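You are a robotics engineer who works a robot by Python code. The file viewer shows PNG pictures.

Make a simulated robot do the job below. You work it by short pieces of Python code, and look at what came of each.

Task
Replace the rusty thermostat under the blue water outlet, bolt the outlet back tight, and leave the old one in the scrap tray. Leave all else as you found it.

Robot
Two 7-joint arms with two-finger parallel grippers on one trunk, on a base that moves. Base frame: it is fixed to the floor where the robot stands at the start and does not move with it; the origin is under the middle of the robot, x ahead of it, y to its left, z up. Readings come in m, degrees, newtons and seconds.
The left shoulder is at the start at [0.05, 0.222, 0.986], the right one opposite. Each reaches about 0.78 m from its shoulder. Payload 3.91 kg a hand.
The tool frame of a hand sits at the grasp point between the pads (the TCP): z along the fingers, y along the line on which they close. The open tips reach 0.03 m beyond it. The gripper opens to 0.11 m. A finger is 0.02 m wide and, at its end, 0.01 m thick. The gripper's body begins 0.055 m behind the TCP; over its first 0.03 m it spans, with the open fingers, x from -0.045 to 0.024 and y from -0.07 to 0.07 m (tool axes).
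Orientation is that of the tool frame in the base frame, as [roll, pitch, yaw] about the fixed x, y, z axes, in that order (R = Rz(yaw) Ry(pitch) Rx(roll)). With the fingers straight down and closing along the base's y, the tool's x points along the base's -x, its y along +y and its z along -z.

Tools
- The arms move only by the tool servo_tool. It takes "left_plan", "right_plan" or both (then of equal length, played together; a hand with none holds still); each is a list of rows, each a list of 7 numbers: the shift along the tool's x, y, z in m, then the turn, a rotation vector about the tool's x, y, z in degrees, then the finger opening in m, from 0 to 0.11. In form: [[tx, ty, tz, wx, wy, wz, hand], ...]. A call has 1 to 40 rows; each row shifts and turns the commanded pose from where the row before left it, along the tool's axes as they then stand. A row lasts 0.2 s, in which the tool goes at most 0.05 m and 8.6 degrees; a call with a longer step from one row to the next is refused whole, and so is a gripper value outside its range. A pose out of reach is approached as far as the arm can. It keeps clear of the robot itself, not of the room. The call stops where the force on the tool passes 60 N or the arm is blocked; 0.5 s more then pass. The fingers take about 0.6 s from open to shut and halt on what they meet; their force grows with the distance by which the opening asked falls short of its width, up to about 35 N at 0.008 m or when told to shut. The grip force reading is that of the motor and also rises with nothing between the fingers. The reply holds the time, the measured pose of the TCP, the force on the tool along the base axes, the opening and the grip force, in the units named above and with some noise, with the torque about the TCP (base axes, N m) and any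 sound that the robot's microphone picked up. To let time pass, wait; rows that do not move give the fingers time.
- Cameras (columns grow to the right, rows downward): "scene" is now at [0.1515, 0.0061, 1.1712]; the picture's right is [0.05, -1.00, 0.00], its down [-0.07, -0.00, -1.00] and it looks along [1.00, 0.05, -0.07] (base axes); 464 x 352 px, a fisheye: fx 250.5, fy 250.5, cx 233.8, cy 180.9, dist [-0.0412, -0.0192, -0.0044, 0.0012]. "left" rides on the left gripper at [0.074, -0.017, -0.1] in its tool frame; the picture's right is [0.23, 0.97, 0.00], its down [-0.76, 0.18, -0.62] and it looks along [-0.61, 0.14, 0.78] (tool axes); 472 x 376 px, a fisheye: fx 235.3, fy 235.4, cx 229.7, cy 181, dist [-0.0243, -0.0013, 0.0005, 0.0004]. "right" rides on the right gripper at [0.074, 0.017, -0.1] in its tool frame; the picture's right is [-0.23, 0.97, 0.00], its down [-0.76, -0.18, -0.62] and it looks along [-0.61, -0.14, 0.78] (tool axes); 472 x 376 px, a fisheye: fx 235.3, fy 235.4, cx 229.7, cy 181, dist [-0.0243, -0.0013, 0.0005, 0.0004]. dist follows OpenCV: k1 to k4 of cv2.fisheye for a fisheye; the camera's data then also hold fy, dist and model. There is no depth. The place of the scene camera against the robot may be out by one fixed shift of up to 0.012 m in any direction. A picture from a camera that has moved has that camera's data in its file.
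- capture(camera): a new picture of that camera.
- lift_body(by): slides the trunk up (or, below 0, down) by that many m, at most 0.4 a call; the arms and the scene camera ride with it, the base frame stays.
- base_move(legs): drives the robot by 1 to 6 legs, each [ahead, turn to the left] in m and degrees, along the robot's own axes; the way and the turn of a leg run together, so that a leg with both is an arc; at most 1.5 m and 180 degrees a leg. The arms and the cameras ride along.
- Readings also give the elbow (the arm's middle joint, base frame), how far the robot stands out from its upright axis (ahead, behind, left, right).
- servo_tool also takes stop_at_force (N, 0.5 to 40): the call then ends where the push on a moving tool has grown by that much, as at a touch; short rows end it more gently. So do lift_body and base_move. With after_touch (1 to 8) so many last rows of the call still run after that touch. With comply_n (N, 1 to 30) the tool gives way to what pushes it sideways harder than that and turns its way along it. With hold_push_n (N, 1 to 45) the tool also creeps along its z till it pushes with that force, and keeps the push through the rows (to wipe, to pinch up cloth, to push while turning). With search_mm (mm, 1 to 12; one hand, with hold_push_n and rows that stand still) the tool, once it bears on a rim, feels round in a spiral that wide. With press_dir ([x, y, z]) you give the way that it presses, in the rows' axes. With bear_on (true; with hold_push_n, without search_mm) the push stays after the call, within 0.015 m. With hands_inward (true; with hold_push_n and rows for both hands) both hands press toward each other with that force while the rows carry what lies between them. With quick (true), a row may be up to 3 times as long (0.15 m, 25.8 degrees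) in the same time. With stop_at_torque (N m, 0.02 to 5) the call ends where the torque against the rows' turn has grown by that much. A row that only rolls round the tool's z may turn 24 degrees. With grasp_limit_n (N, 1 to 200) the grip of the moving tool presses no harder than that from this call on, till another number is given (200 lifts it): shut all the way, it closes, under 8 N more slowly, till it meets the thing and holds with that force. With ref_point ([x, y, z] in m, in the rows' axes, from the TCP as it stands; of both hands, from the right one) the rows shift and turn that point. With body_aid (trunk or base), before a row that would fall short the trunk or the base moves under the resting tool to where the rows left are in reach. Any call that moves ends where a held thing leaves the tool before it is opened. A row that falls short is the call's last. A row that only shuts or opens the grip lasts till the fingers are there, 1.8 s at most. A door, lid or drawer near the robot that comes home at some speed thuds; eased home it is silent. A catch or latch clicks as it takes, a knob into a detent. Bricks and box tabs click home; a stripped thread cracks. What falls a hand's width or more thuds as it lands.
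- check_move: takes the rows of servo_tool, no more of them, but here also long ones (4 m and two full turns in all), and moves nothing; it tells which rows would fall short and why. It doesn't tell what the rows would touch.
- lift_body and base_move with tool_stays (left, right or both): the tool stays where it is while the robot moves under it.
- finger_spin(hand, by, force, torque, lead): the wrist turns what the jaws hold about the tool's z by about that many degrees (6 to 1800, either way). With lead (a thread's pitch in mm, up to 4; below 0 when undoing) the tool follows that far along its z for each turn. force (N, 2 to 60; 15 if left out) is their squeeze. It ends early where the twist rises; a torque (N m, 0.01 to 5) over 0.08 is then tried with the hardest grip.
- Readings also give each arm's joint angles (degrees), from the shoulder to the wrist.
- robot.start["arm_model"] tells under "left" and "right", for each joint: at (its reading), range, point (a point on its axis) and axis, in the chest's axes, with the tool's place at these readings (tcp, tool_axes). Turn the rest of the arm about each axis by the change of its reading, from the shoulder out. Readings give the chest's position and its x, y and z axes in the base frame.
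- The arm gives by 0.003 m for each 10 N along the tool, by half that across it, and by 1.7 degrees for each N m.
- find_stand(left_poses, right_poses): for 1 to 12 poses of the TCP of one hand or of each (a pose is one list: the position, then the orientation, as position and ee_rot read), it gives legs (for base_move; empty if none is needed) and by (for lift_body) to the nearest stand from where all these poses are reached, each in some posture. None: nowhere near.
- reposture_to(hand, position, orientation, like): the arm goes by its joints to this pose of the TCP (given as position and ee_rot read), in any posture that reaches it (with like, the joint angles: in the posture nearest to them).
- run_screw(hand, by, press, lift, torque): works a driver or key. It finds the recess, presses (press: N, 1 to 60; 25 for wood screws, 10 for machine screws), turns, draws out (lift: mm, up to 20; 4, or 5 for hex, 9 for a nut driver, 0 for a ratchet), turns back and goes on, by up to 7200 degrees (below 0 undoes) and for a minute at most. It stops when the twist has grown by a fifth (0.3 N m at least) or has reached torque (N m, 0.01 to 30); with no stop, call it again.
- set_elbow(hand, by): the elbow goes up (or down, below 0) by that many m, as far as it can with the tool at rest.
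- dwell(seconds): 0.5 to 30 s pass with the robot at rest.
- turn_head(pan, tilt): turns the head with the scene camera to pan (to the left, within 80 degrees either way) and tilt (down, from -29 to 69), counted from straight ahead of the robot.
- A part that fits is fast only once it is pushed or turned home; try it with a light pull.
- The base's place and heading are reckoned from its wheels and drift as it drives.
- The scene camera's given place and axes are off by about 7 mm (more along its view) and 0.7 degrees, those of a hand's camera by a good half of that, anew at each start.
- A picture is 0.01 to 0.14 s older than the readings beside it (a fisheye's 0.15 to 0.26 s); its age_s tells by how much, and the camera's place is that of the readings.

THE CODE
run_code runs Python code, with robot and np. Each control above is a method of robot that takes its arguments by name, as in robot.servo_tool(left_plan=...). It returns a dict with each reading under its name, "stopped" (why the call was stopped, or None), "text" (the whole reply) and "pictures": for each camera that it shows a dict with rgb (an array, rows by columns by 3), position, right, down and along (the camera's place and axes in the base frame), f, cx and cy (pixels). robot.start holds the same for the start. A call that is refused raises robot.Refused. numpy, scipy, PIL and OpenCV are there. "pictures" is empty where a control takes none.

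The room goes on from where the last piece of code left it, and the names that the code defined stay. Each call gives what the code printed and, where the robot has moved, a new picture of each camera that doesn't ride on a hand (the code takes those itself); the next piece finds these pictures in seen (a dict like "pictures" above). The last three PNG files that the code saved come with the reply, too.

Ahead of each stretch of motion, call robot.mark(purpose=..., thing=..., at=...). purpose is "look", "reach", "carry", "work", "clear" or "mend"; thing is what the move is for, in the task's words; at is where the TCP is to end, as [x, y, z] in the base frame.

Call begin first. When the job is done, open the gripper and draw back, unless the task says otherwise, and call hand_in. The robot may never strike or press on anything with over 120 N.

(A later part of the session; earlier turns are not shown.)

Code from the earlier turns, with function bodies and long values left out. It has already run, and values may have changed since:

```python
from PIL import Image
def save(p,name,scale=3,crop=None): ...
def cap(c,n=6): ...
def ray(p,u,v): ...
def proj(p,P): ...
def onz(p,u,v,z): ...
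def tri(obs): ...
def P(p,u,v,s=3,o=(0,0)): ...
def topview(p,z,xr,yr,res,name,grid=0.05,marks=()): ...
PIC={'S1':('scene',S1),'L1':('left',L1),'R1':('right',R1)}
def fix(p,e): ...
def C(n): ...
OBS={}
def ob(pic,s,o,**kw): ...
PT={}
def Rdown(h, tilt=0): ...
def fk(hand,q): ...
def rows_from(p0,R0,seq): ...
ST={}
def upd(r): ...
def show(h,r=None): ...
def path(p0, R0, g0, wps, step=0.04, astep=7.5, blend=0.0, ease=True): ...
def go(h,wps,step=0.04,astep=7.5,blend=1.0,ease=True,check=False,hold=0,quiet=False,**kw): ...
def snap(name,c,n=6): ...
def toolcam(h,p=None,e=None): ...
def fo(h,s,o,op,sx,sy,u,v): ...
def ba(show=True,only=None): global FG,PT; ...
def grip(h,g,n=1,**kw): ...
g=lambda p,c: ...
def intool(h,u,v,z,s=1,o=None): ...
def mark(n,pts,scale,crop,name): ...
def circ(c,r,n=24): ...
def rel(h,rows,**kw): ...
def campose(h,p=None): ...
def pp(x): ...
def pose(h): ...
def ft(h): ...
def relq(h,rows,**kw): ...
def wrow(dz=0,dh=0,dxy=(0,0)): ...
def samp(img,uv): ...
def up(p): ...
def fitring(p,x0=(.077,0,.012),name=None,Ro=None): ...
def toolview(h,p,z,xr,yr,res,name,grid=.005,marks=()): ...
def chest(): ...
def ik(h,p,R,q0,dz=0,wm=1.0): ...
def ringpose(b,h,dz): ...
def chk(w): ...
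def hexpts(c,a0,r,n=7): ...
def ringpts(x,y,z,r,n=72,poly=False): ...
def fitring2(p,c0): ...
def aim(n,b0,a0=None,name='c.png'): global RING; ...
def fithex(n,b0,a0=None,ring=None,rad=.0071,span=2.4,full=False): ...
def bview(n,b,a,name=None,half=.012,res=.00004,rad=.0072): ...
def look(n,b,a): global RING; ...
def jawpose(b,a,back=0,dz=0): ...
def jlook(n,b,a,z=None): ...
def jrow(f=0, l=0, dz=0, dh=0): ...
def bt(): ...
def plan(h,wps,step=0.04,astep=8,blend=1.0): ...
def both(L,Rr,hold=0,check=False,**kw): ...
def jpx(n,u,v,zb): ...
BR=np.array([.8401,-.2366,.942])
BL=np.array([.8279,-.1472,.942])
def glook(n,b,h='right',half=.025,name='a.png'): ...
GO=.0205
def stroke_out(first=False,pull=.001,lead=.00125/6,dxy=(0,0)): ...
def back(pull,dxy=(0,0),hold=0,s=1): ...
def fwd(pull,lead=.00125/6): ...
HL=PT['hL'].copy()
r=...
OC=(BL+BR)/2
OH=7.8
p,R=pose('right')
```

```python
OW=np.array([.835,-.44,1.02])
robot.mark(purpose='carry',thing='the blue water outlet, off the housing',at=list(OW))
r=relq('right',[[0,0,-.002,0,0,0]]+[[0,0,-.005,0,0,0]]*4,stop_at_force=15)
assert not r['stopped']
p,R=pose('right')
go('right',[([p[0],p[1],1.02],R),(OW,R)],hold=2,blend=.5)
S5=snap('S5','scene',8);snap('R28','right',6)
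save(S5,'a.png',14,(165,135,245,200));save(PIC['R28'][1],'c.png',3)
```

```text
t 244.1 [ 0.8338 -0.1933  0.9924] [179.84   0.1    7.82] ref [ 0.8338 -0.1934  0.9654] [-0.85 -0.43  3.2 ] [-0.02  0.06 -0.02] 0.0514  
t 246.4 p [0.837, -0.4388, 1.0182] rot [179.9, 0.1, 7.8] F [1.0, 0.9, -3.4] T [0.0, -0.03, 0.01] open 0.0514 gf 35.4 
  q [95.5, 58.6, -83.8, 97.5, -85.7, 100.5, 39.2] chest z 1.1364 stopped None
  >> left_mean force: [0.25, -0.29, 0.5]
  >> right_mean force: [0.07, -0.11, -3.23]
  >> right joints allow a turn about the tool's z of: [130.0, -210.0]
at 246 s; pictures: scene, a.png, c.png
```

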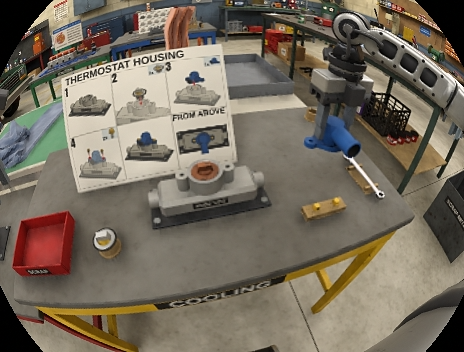

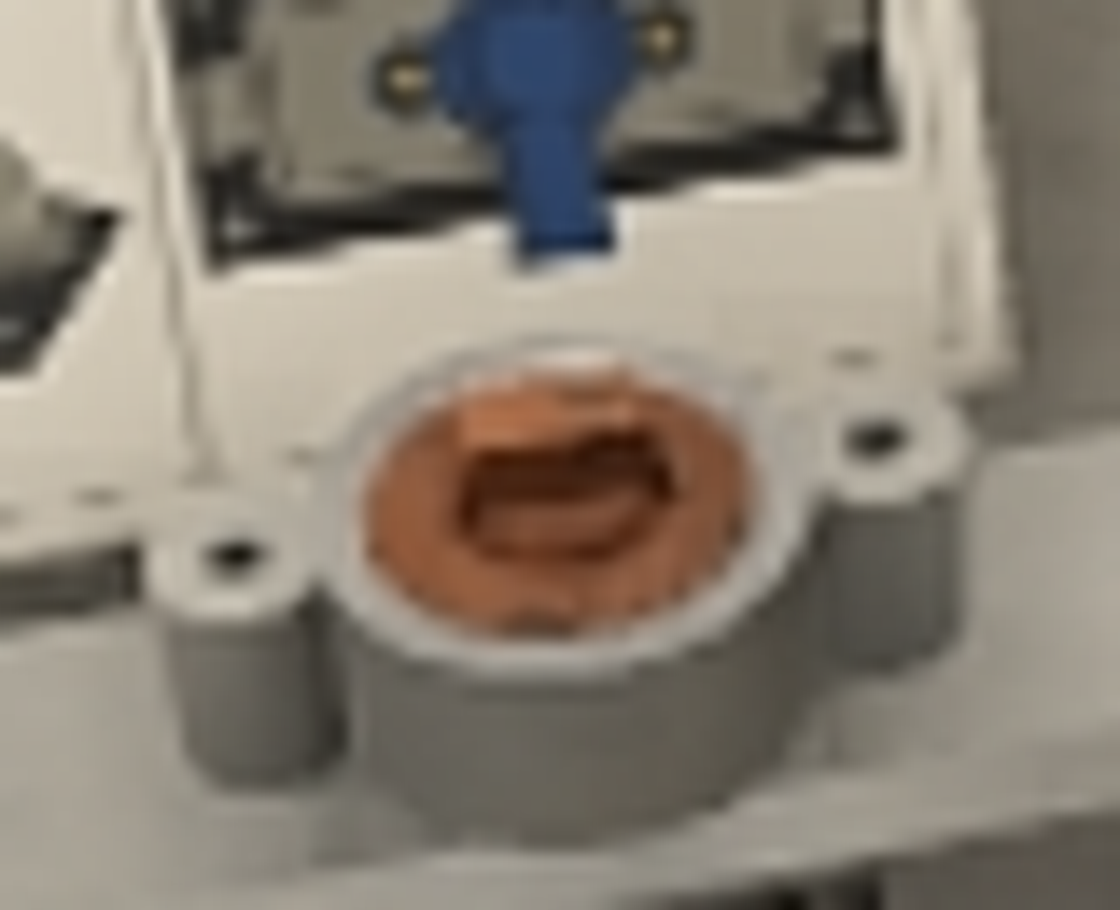

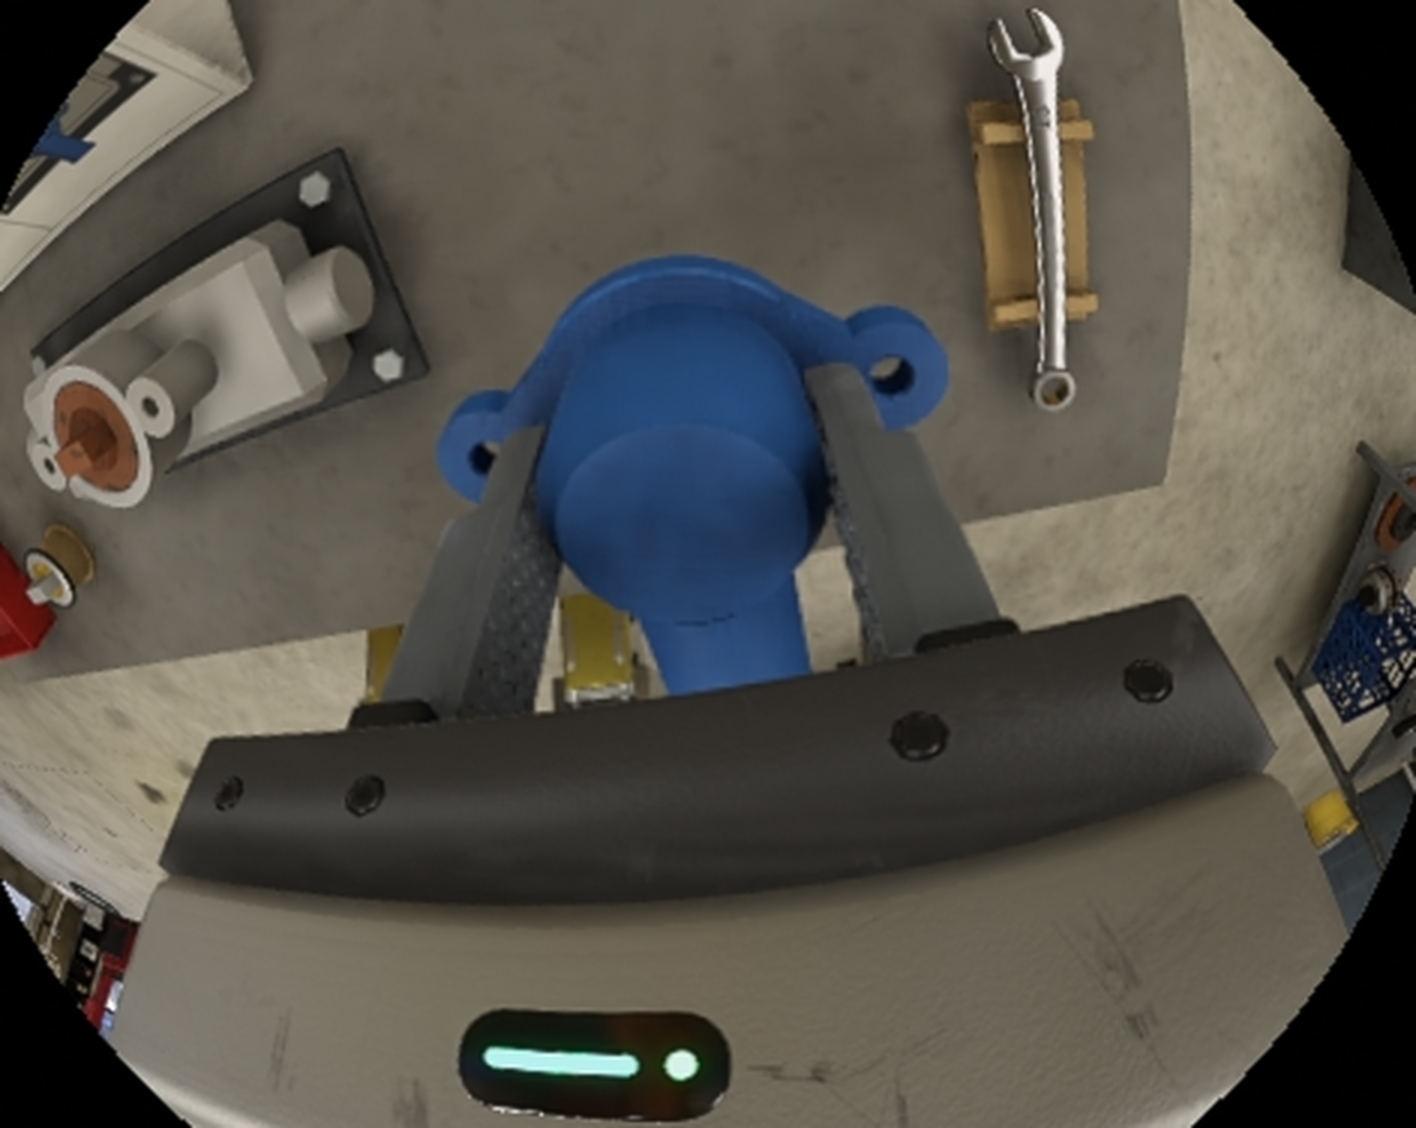

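```python
ob('S5',14,(165,135),sL=(232,556),sR=(876,438),old=(549,411))
ob('R28',3,(0,0),sL=(49,466),sR=(151,406),old=(73,458),pBR=(314,189),pFR=(388,365),th=(38,592))
ob('R25',3,(0,0),pBR=(970,108),th=(282,590),pBL=(379,247));ob('R27',3,(0,0),pBR=(1010,117),th=(244,645),pBL=(330,278))
ba(only=['sL','sR','old','th','pBR','pBL','pFR','bL','bR'])
save(PIC['R28'][1],'a.png',16,(0,110,70,175));save(PIC['R27'][1],'b.png',16,(60,170,120,230))
```

```text
scene [-3.2046  5.59   -4.8428] [ 0.1015 -0.0922 -0.3985] sd [1.4 2.7 1.1] [0.32 0.15 0.13]
left [ 4.6853  5.132  -1.1166] [0.2866 0.3673 0.4183] sd [0.4 0.5 0.7] [0.13 0.14 0.08]
right [ 1.5889 -0.7409  5.8975] [-0.3905 -0.0616  0.054 ] sd [0.2 0.4 0.6] [0.09 0.08 0.08]
finger [0.0097 0.03   0.0008] [[-0.3, 0.1], [-0.2, 0.5], [-0.0, -0.1], [-0.4, -0.1], [-0.0, 0.2], [0.1, -0.3], [-0.1, 0.1], [0.1, 0.1], [0.4, -0.4], [0.0, -0.1]]
bL [ 0.8267 -0.1472  0.9412] [0.7 0.6 1.3] {'S1': (-0.3, -0.3), 'R1': (-0.1, -0.0), 'L1': (0.1, -0.3)}
bR [ 0.8388 -0.2366  0.9416] [0.4 0.4 1. ] {'S1': (-0.1, -0.0), 'R1': (0.4, 0.1), 'L1': (-0.1, -0.7), 'R6': (0.4, -0.1)}
pFR [ 0.8072 -0.3086  0.8526] [0.5 0.5 1.1] {'S1': (-0.1, -0.1), 'R1': (0.6, -0.1), 'L1': (-0.1, 0.1), 'R28': (0.2, 0.5)}
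pBR [ 0.8904 -0.2968  0.8529] [0.3 0.3 0.9] {'R1': (0.5, 0.1), 'R6': (0.3, 0.2), 'R28': (0.1, 0.5), 'R25': (-0.0, 0.5), 'R27': (-0.2, -0.7)}
th [0.7235 0.0139 0.8879] [0.7 0.7 1. ] {'R1': (-0.2, 0.1), 'L1': (0.3, -0.3), 'S1': (-0.1, -0.2), 'R28': (-0.2, 1.4), 'R25': (0.2, -0.7), 'R27': (-0.1, -0.2)}
pBL [ 0.8587 -0.0752  0.8514] [0.6 0.8 1.6] {'L1': (0.1, 0.0), 'R25': (0.3, 0.4), 'R27': (-0.2, -0.6)}
sL [ 0.8268 -0.147   0.9228] [0.7 1.  1.1] {'S5': (0.1, 0.2), 'R28': (-0.1, 0.5)}
sR [ 0.8396 -0.2365  0.9226] [0.6 0.9 1.1] {'S5': (0.2, 0.2), 'R28': (-0.2, 0.5)}
old [ 0.8336 -0.1918  0.9379] [0.7 1.  1. ] {'S5': (0.1, 0.1), 'R28': (-0.0, 0.5)}
at 246 s; pictures: a.png, b.png
```

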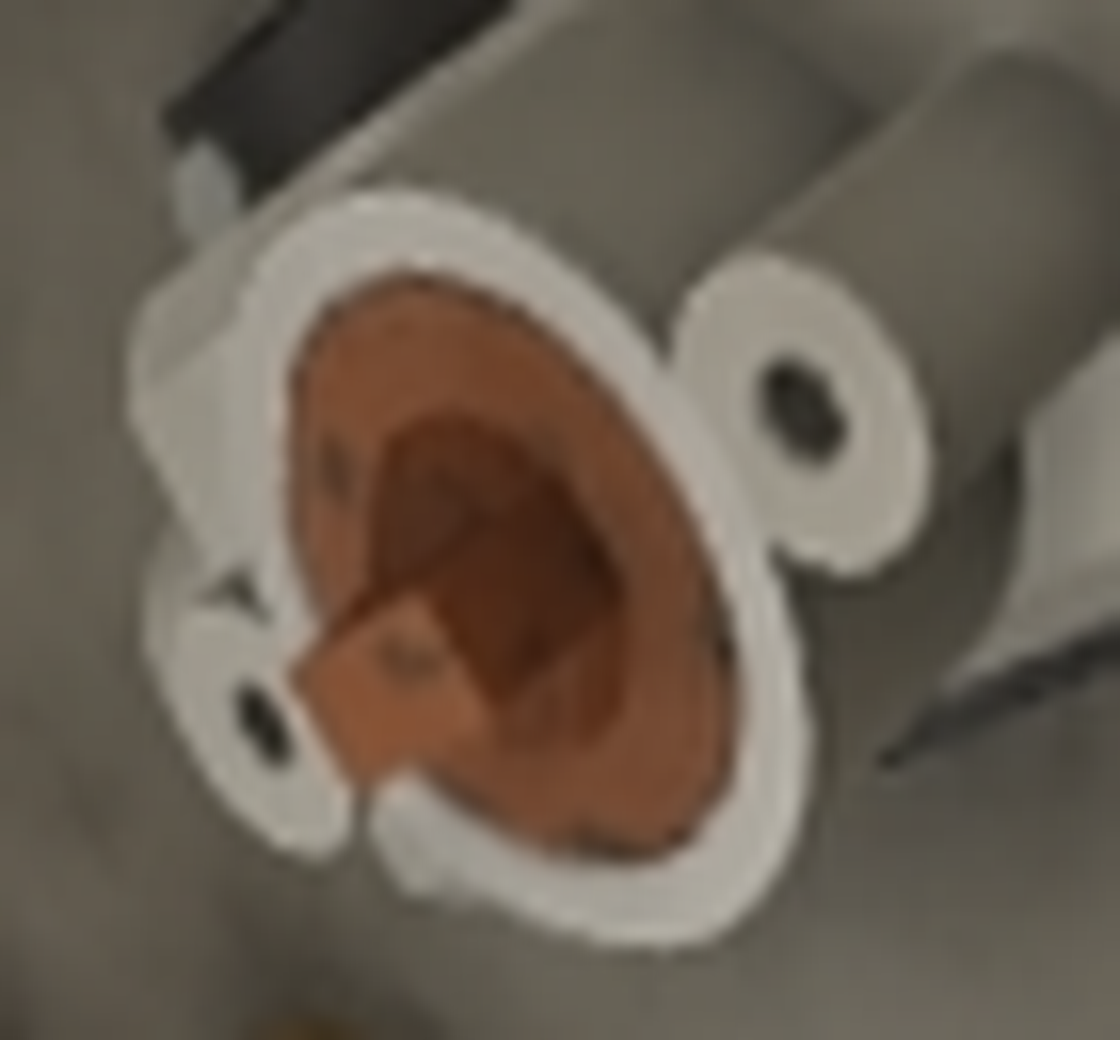

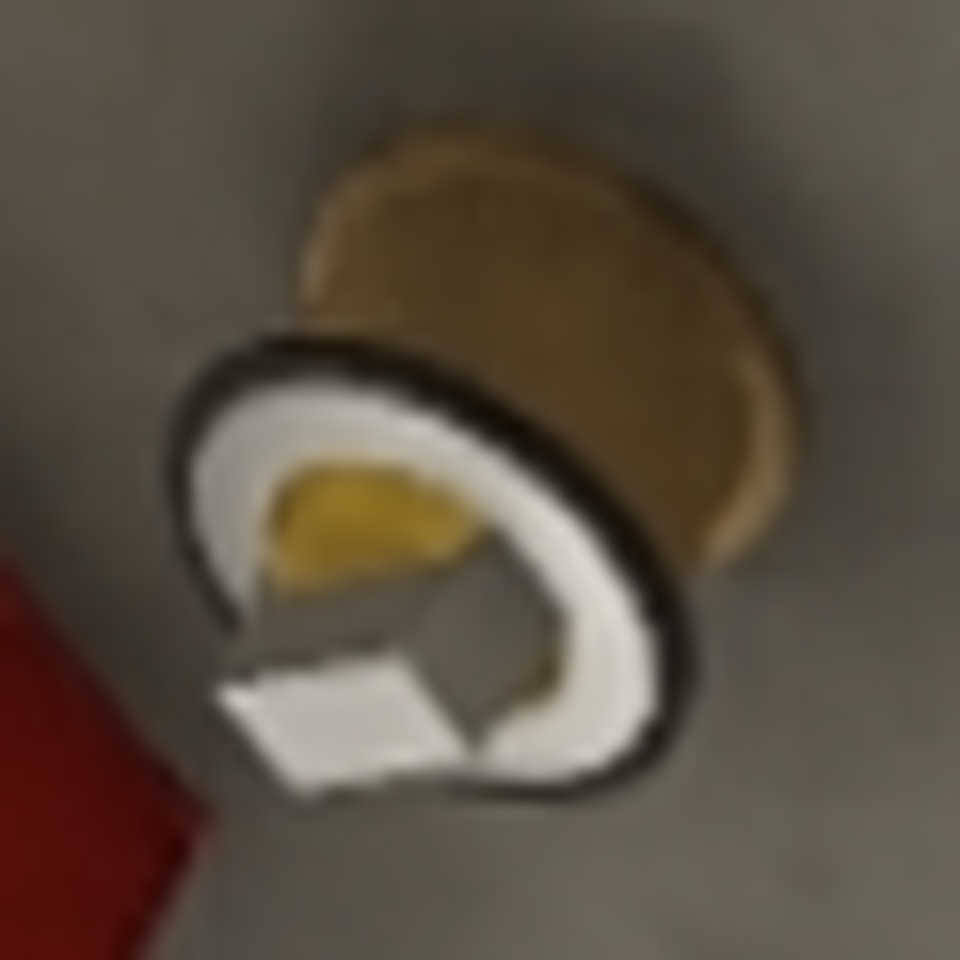

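```python
TO=np.array([.8334,-.1918,.938]);RL=Rdown(-82.2)
robot.mark(purpose='reach',thing='the rusty thermostat',at=list(TO+[0,0,.0205]))
w=[(TO+[-.01,.02,.075],RL,.028),(TO+[0,0,.036],RL,.028)]
go('left',w,check=True)
go('left',w,hold=2)
glook('L5',TO,'left',half=.05);save(PIC['L5'][1],'c.png',3)
```

```text
13 every row is in reach
t 249.6 p [0.8345, -0.1933, 0.9737] rot [179.9, 0.2, -82.3] F [0.2, -0.5, -0.3] T [0.01, 0.01, -0.03] open 0.0294 gf 0.1 
  q [109.6, -4.9, -116.3, 64.9, -59.4, 75.3, -28.8] chest z 1.1374 stopped None
  >> left_mean force: [0.16, 0.05, -0.13]
  >> right_mean force: [-0.04, 0.16, -3.32]
  >> left joints allow a turn about the tool's z of: [140.0, -210.0]
tcp [ 0.8345 -0.1924  0.974 ] [179.8   0.2 -82.3]
at 250 s; pictures: scene, a.png, c.png
```

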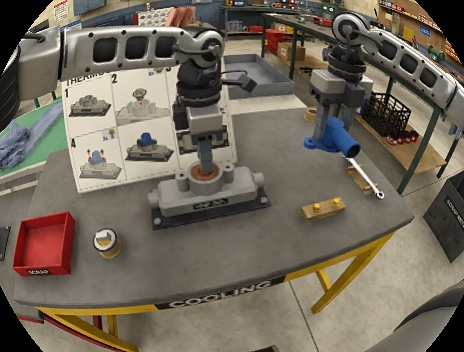

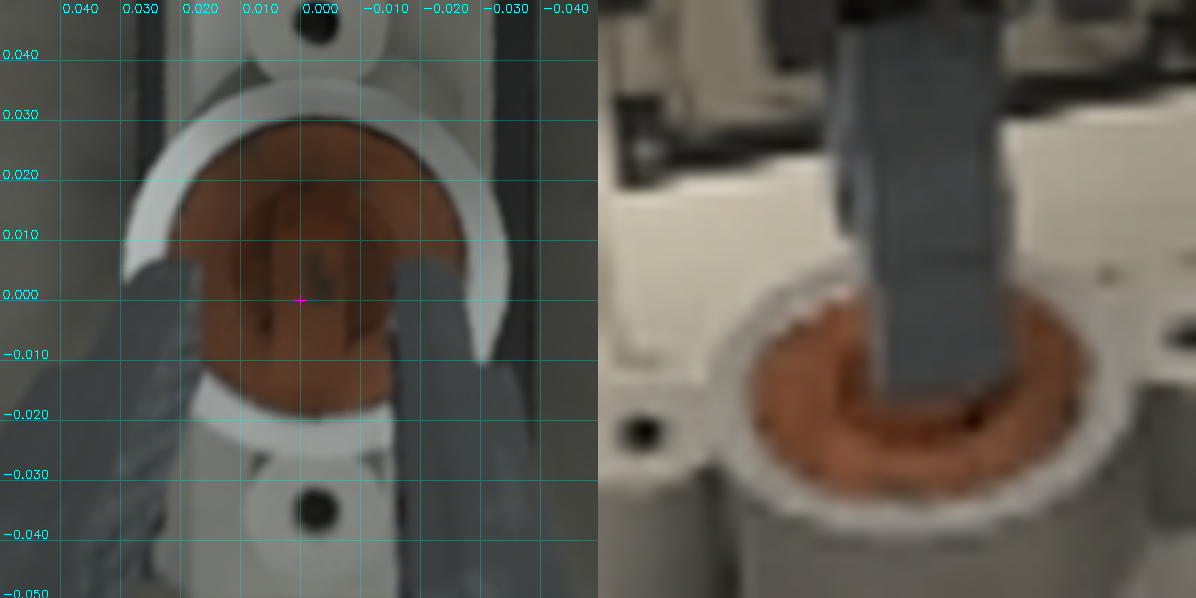

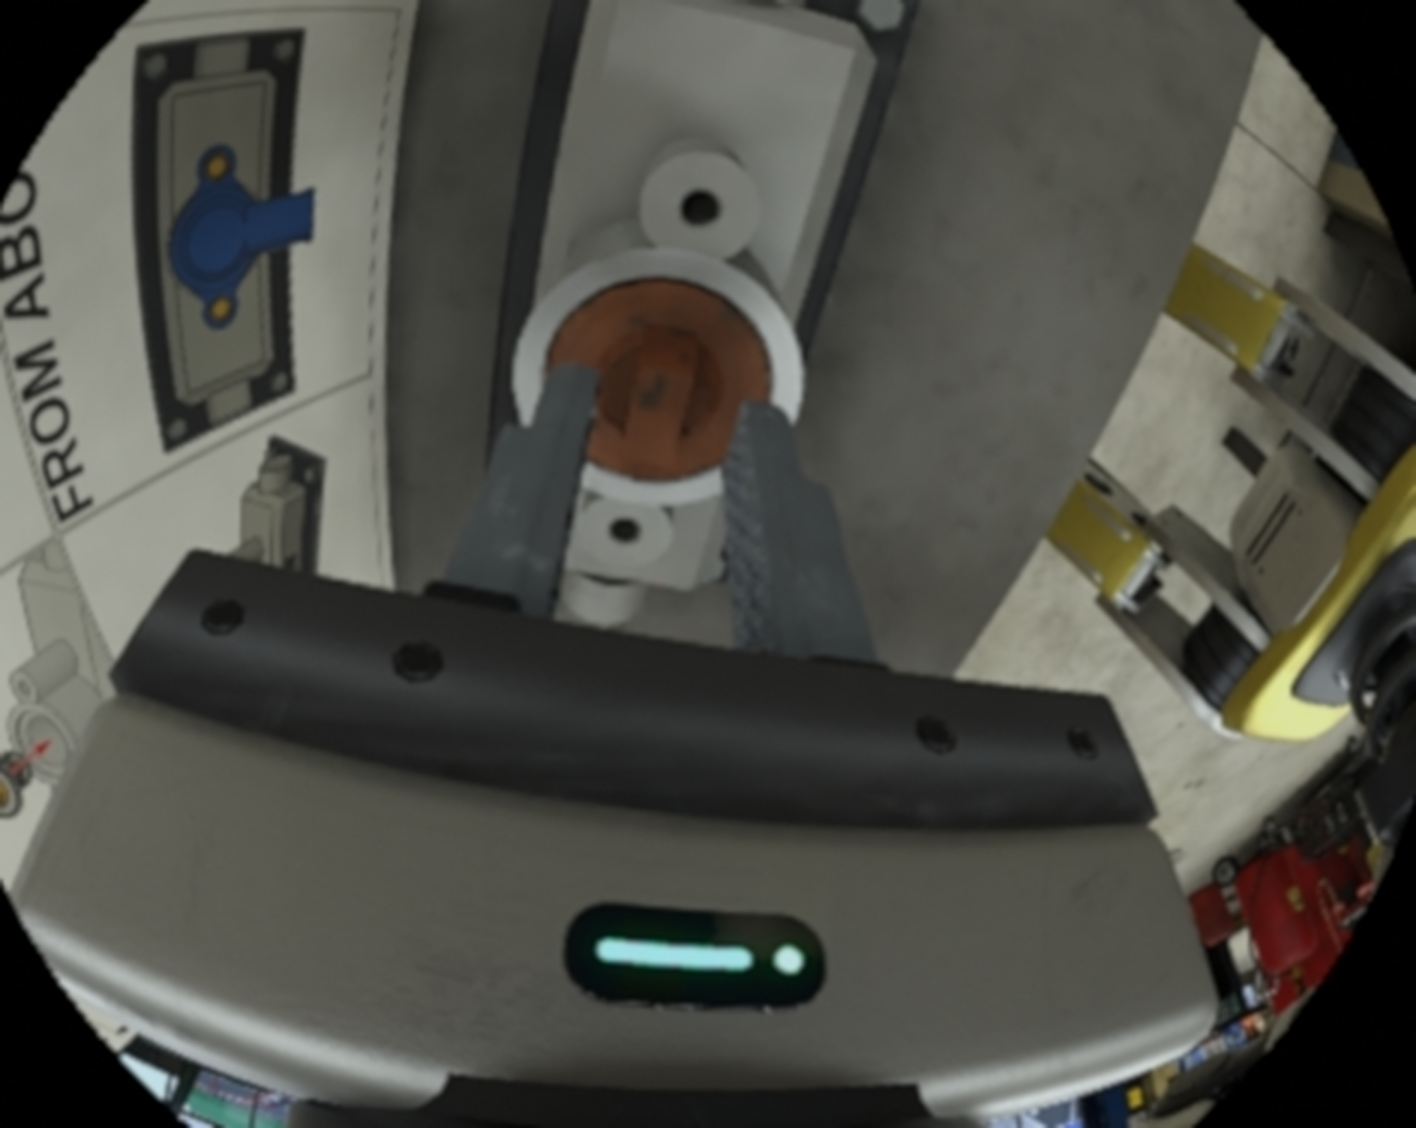

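```python
relq('left',[[-.0012,-.0011,.004,0,0,0],[-.0005,-.0005,.007,0,0,0],[0,0,.0043,0,0,0]])
relq('left',[[0]*6+[.003]]*2);print(ST['left_gripper_force'])
glook('L6',[TO[0],TO[1],.9227],'left',half=.055);TP=campose('left',PIC['L6'][1])
ob('S1',3,(0,0),tFL=(38,800),tFR=(186,793),tBR=(207,632),tBL=(63,663));ob('L1',3,(0,0),tFL=(1096,144),tFR=(898,59),tBR=(847,221),tBL=(1044,292))
TC=[tri([(C(n),*uv) for n,uv in OBS[k].items()])[0] for k in ('tFL','tFR','tBR','tBL')];print(TC);TC=np.mean(TC,0)
robot.mark(purpose='carry',thing='the rusty thermostat, to the scrap tray',at=[TC[0],TC[1],.91])
r=relq('left',[[0,0,-.002,0,0,0]]+[[0,0,-.005,0,0,0]]*3,stop_at_force=20)
```

```text
t 250.6 [ 0.8349 -0.1895  0.958 ] [179.8    0.16 -82.29] ref [ 0.8348 -0.1894  0.931 ] [0.26 0.33 1.  ] [-0.03 -0.05  0.01] 0.0294  
t 251.3 [ 0.8351 -0.1896  0.958 ] [179.8    0.16 -82.29] ref [ 0.835  -0.1895  0.931 ] [-0.26  0.06 -0.26] [ 0.   -0.01 -0.02] 0.0111  
30.7
tcp [ 0.8351 -0.1896  0.958 ] [179.8   0.2 -82.3]
[array([0.6353, 0.2718, 0.8774]), array([0.6604, 0.1024, 0.8774]), array([0.7894, 0.1177, 0.8844]), array([0.7682, 0.2944, 0.8768])]
t 252.5 [ 0.8352 -0.1916  0.9748] [179.84   0.15 -82.33] ref [ 0.8351 -0.1915  0.9478] [0.06 0.31 0.1 ] [ 0.03 -0.05 -0.01] 0.0111
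at 253 s; pictures: scene, a.png
```

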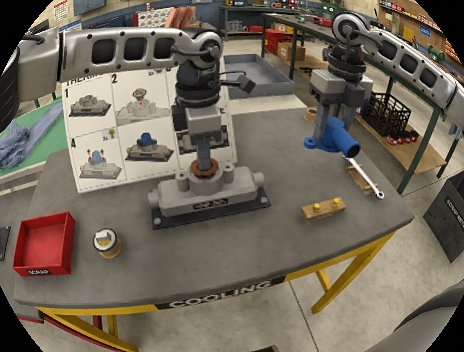

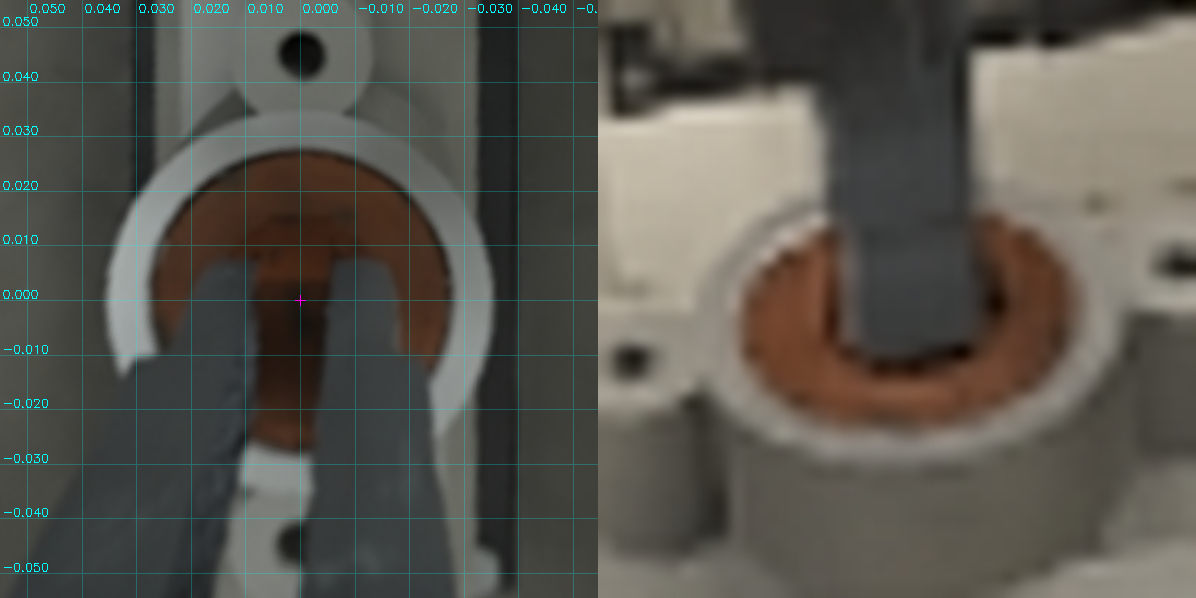

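```python
p,R=pose('left')
go('left',[([p[0],p[1],1.02],RL),([TC[0]+.01,TC[1]-.02,.99],RL),([TC[0],TC[1],.922],RL)],blend=.6)
S6=snap('S6','scene',8);save(S6,'a.png',14,(165,135,245,200))
r=relq('left',[[0,0,.004,0,0,0]]*9,stop_at_force=4)
save(snap('Lx','left',2),'b.png',2)
```

```text
t 255.9 p [0.7109, 0.1968, 0.9237] rot [-180.0, 0.1, -82.4] F [-0.5, 0.0, -0.2] T [0.01, -0.01, 0.03] open 0.0111 gf 31.0 
  q [113.5, 68.2, -123.2, 106.9, -85.0, 76.9, -54.2] chest z 1.1363 stopped None
  >> left joints allow a turn about the tool's z of: [110.0, -220.0]
t 257.6 [0.7125 0.1969 0.905 ] [179.99   0.07 -82.33] ref [0.7125 0.197  0.878 ] [ 0.03 -0.2  -0.9 ] [-0.01 -0.02  0.01] 0.0111 stopped in row 6 (left hand): the force on the tool changed by as much as was asked; the commanded pose now lies on the row's line, as far along as the tool got
at 258 s; pictures: scene, a.png, b.png
```

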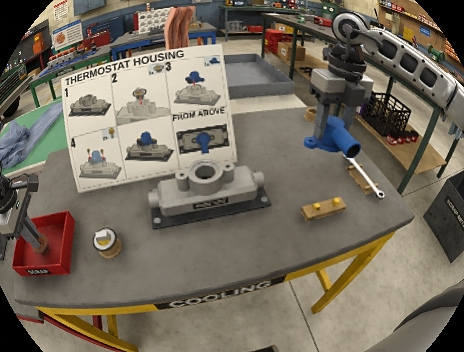

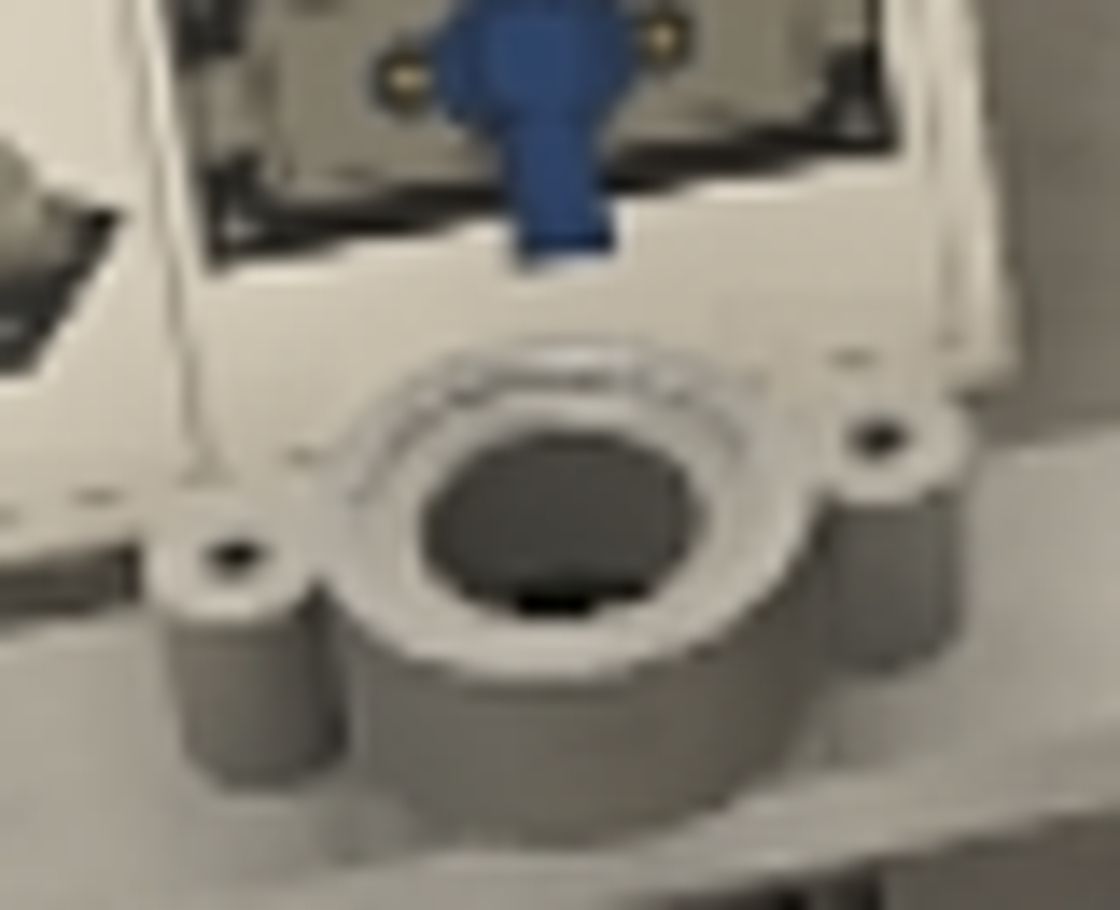

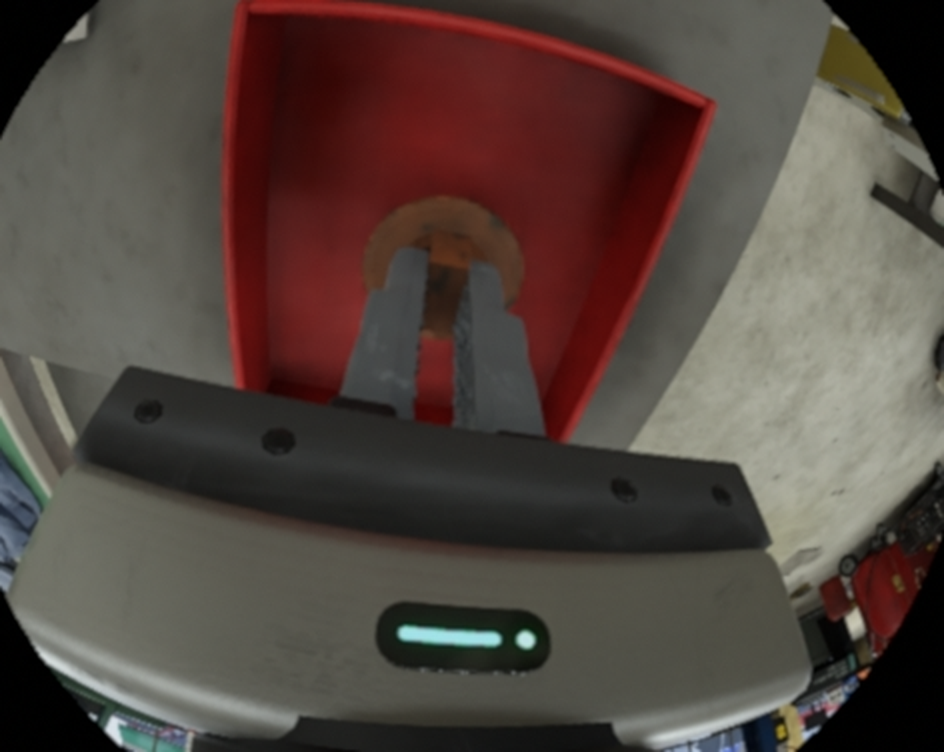

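```python
robot.mark(purpose='clear',thing='the rusty thermostat',at=[TC[0],TC[1],.95])
relq('left',[[0]*6+[.028]])
TN=PT['th']+[.001,.001,0]
robot.mark(purpose='reach',thing='the new thermostat',at=list(TN+[0,0,.0205]))
p,R=pose('left')
go('left',[([p[0],p[1],.955],RL),([TN[0],TN[1],.955],RL),(TN+[0,0,.036],RL)],blend=.5,hold=2)
glook('L7',TN-[0,0,.0153],'left',half=.055);save(snap('Sx','scene',4),'b.png',8,(0,195,140,285))
```

```text
t 258.2 [0.7126 0.1969 0.9048] [179.96   0.08 -82.31] ref [0.7125 0.197  0.8778] [ 0.18 -0.13 -0.25] [-0.01 -0.   -0.01] 0.028  
t 260.6 p [0.724, 0.0138, 0.9239] rot [-179.8, 0.0, -81.9] F [-0.4, 0.6, -1.0] T [0.03, 0.01, 0.03] open 0.028 gf 0.0 
  q [109.4, 41.6, -117.6, 113.3, -82.1, 71.3, -22.5] chest z 1.1348 stopped None
  >> left_mean force: [0.11, 0.07, 0.11]
  >> right_mean force: [-0.3, -0.37, -3.47]
  >> left joints allow a turn about the tool's z of: [150.0, -200.0]
tcp [0.7252 0.014  0.925 ] [-179.8   -0.1  -82. ]
at 261 s; pictures: scene, a.png, b.png
```

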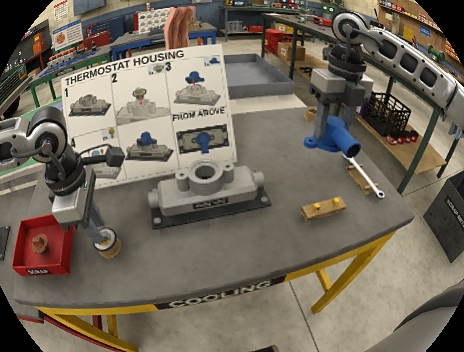

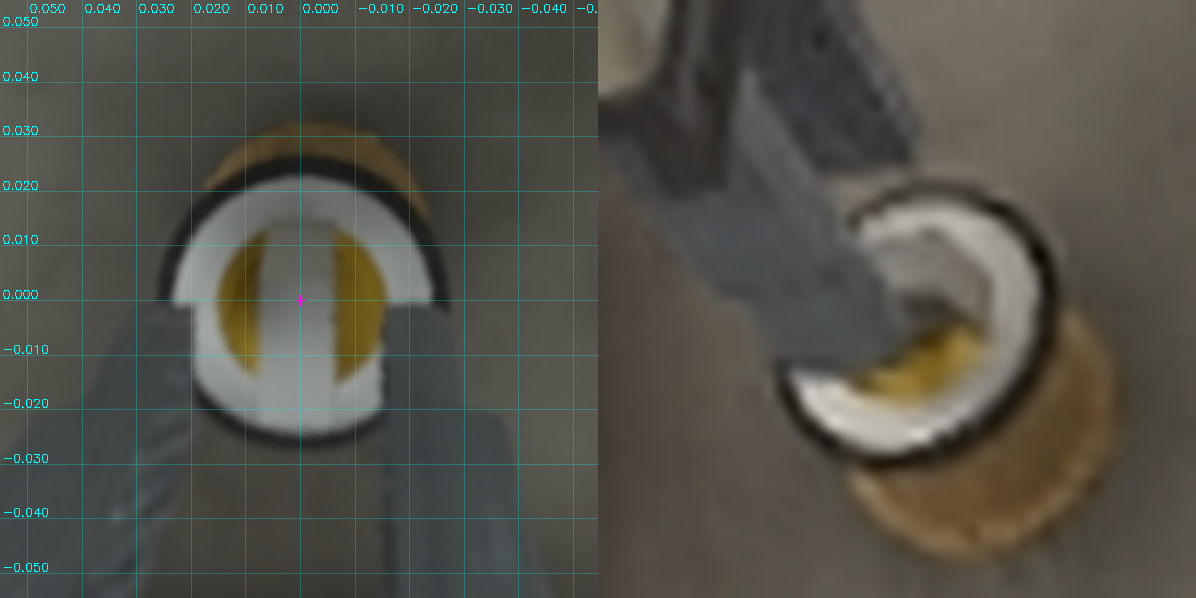

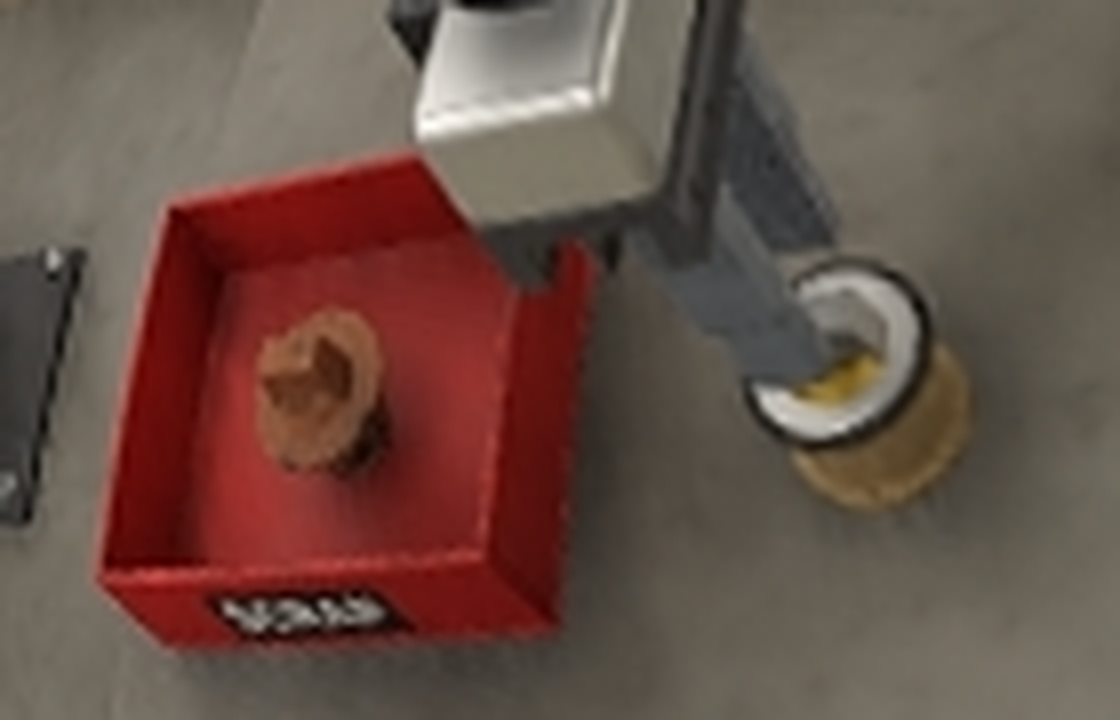

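```python
relq('left',[[-.0005,-.0005,.004,0,0,0],[0,0,.008,0,0,0],[0,0,.0046,0,0,0]])
relq('left',[[0]*6+[.003]]);print(ST['left_gripper_force'])
assert .009<ST['left_opening']<.014
SEAT=np.array([.8351,-.1903,.958])
robot.mark(purpose='carry',thing='the new thermostat, into the housing',at=list(SEAT))
p,R=pose('left')
go('left',[(p+[0,0,.05],RL),([.76,-.05,1.02],RL),(SEAT+[0,0,.065],RL),(SEAT+[0,0,.03],RL),(SEAT+[0,0,.009],RL)],blend=.5,step=.032,hold=2)
glook('L8',[TO[0],TO[1],.9227],'left',half=.055)
a=toolview('left',PIC['L8'][1],.0353,(-.055,.055),(-.055,.055),.055/300,None,.01,[(0,0)]);Image.fromarray(a).save('b.png')
```

```text
t 261.6 [0.7234 0.0158 0.9081] [-179.82   -0.15  -82.08] ref [0.7235 0.0157 0.8811] [-0.99 -0.14 -0.5 ] [ 0.   -0.02  0.  ] 0.028  
t 262.2 [0.7234 0.0158 0.908 ] [-179.87   -0.15  -82.07] ref [0.7235 0.0157 0.881 ] [ 0.09 -0.05 -0.35] [-0.02  0.01  0.03] 0.0111  
31.9
t 265.5 p [0.836, -0.1917, 0.9659] rot [-179.8, 0.0, -82.0] F [1.1, -0.1, -0.2] T [0.0, -0.03, 0.0] open 0.0111 gf 31.6 
  q [103.8, -2.4, -107.9, 65.1, -69.6, 79.6, -26.1] chest z 1.136 stopped None
  >> left_mean force: [0.01, -0.22, -0.57]
  >> right_mean force: [0.12, 0.04, -3.9]
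  >> left joints allow a turn about the tool's z of: [140.0, -210.0]
tcp [ 0.8353 -0.1893  0.9674] [-179.9   -0.1  -81.9]
at 266 s; pictures: scene, a.png, b.png
```

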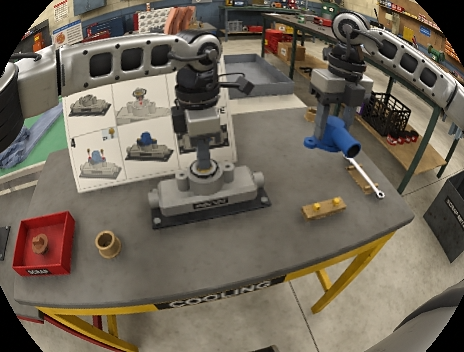

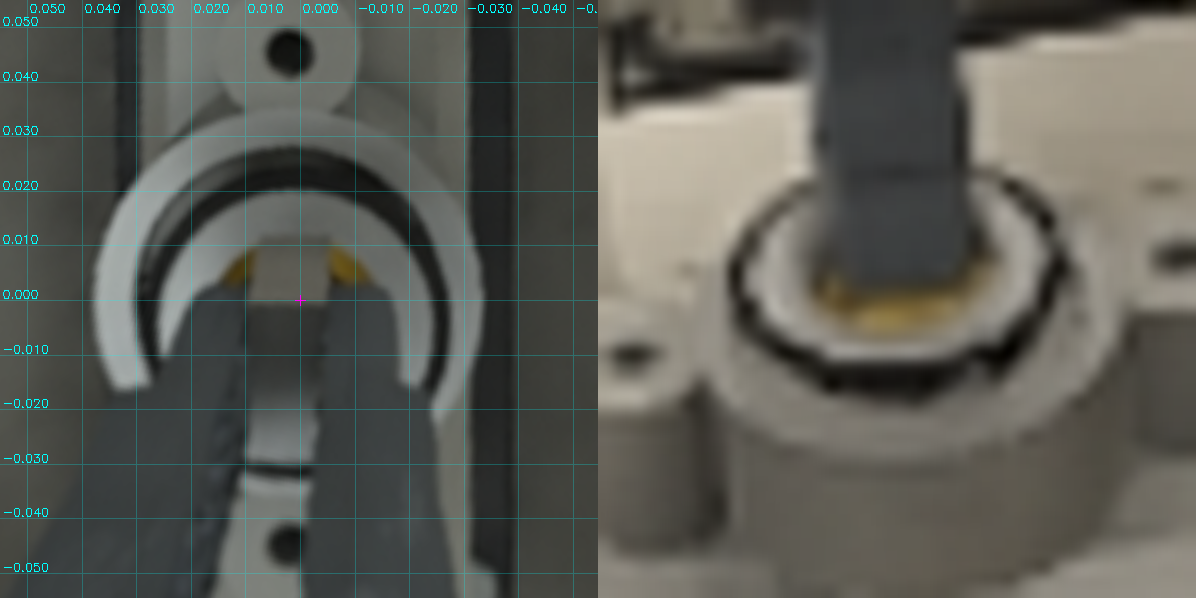

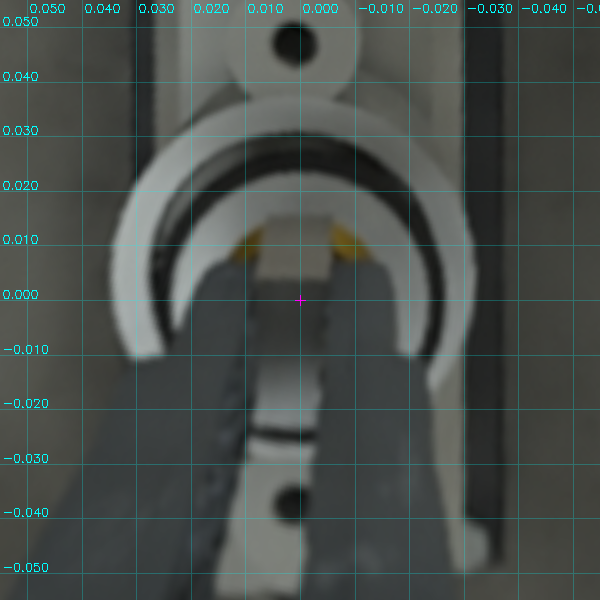

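```python
relq('left',[[.0002,.0012,.002,0,0,0],[.0001,.0008,.002,0,0,0]]+[[0,0,.0015,0,0,0]]*4+[[0,0,.001,0,0,0]]+[[0]*6]*2,stop_at_force=9)
glook('L9',[TO[0],TO[1],.9227],'left',half=.055)
```

```text
t 267.5 [ 0.8354 -0.1902  0.9591] [-179.95   -0.    -81.94] ref [ 0.8354 -0.1902  0.9321] [-0.64  0.69 -4.6 ] [-0.09 -0.   -0.01] 0.0111  
tcp [ 0.8354 -0.1902  0.9591] [-180.    -0.   -81.9]
at 268 s; pictures: scene, a.png
```

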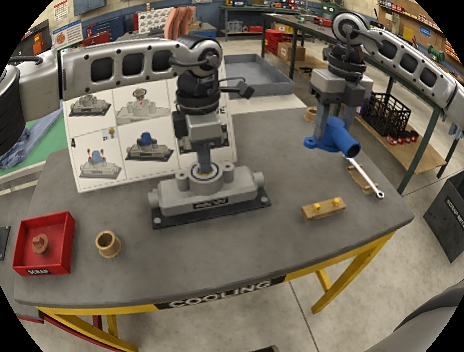

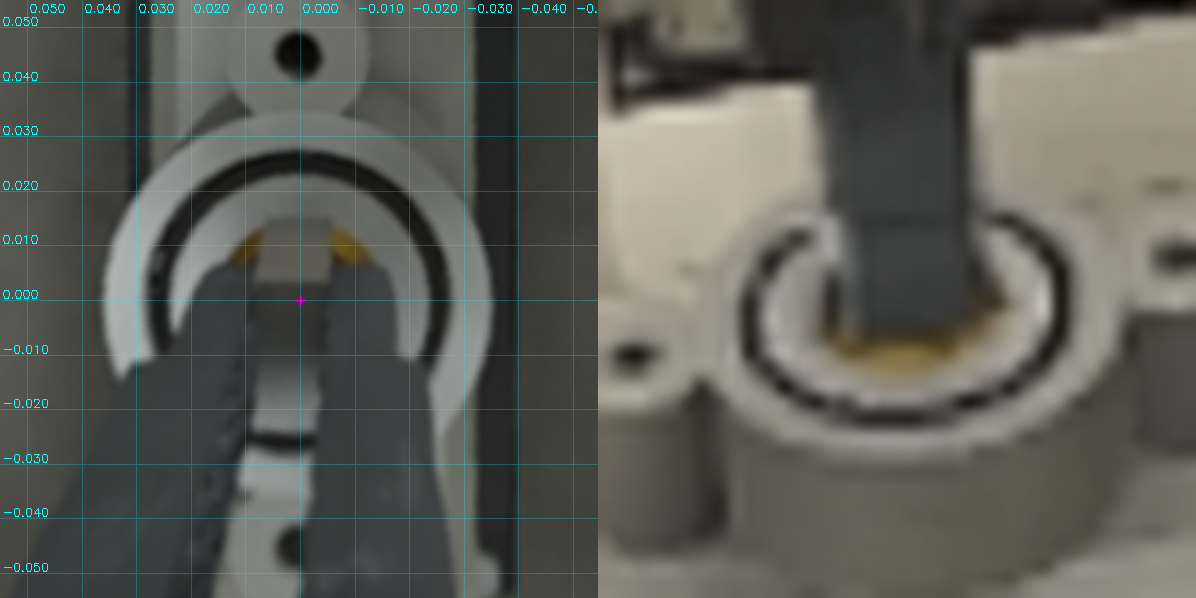

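```python
LW=np.array([.68,.17,1.07])
robot.mark(purpose='clear',thing='the new thermostat',at=list(LW))
relq('left',[[0]*6+[.028]])
p,R=pose('left')
go('left',[(p+[0,0,.06],RL,.028),(LW,RL,.08)],blend=.6)
S7=snap('S7','scene',8);snap('R29','right',6)
save(S7,'a.png',12,(165,135,245,200));save(PIC['R29'][1],'b.png',14,(0,110,70,175))
```

```text
t 268.5 [ 0.8356 -0.1904  0.959 ] [-179.95    0.01  -81.96] ref [ 0.8356 -0.1904  0.932 ] [ 0.19  0.22 -0.41] [-0.02  0.03 -0.01] 0.0281  
t 271.8 p [0.6811, 0.1686, 1.0669] rot [179.9, 0.2, -82.5] F [0.0, -0.2, -0.8] T [-0.02, 0.0, -0.03] open 0.0792 gf 0.0 
  q [124.9, 69.6, -107.5, 111.6, -73.3, 100.3, -48.4] chest z 1.1371 stopped None
  >> left joints allow a turn about the tool's z of: [120.0, -220.0]
at 272 s; pictures: scene, a.png, b.png
```

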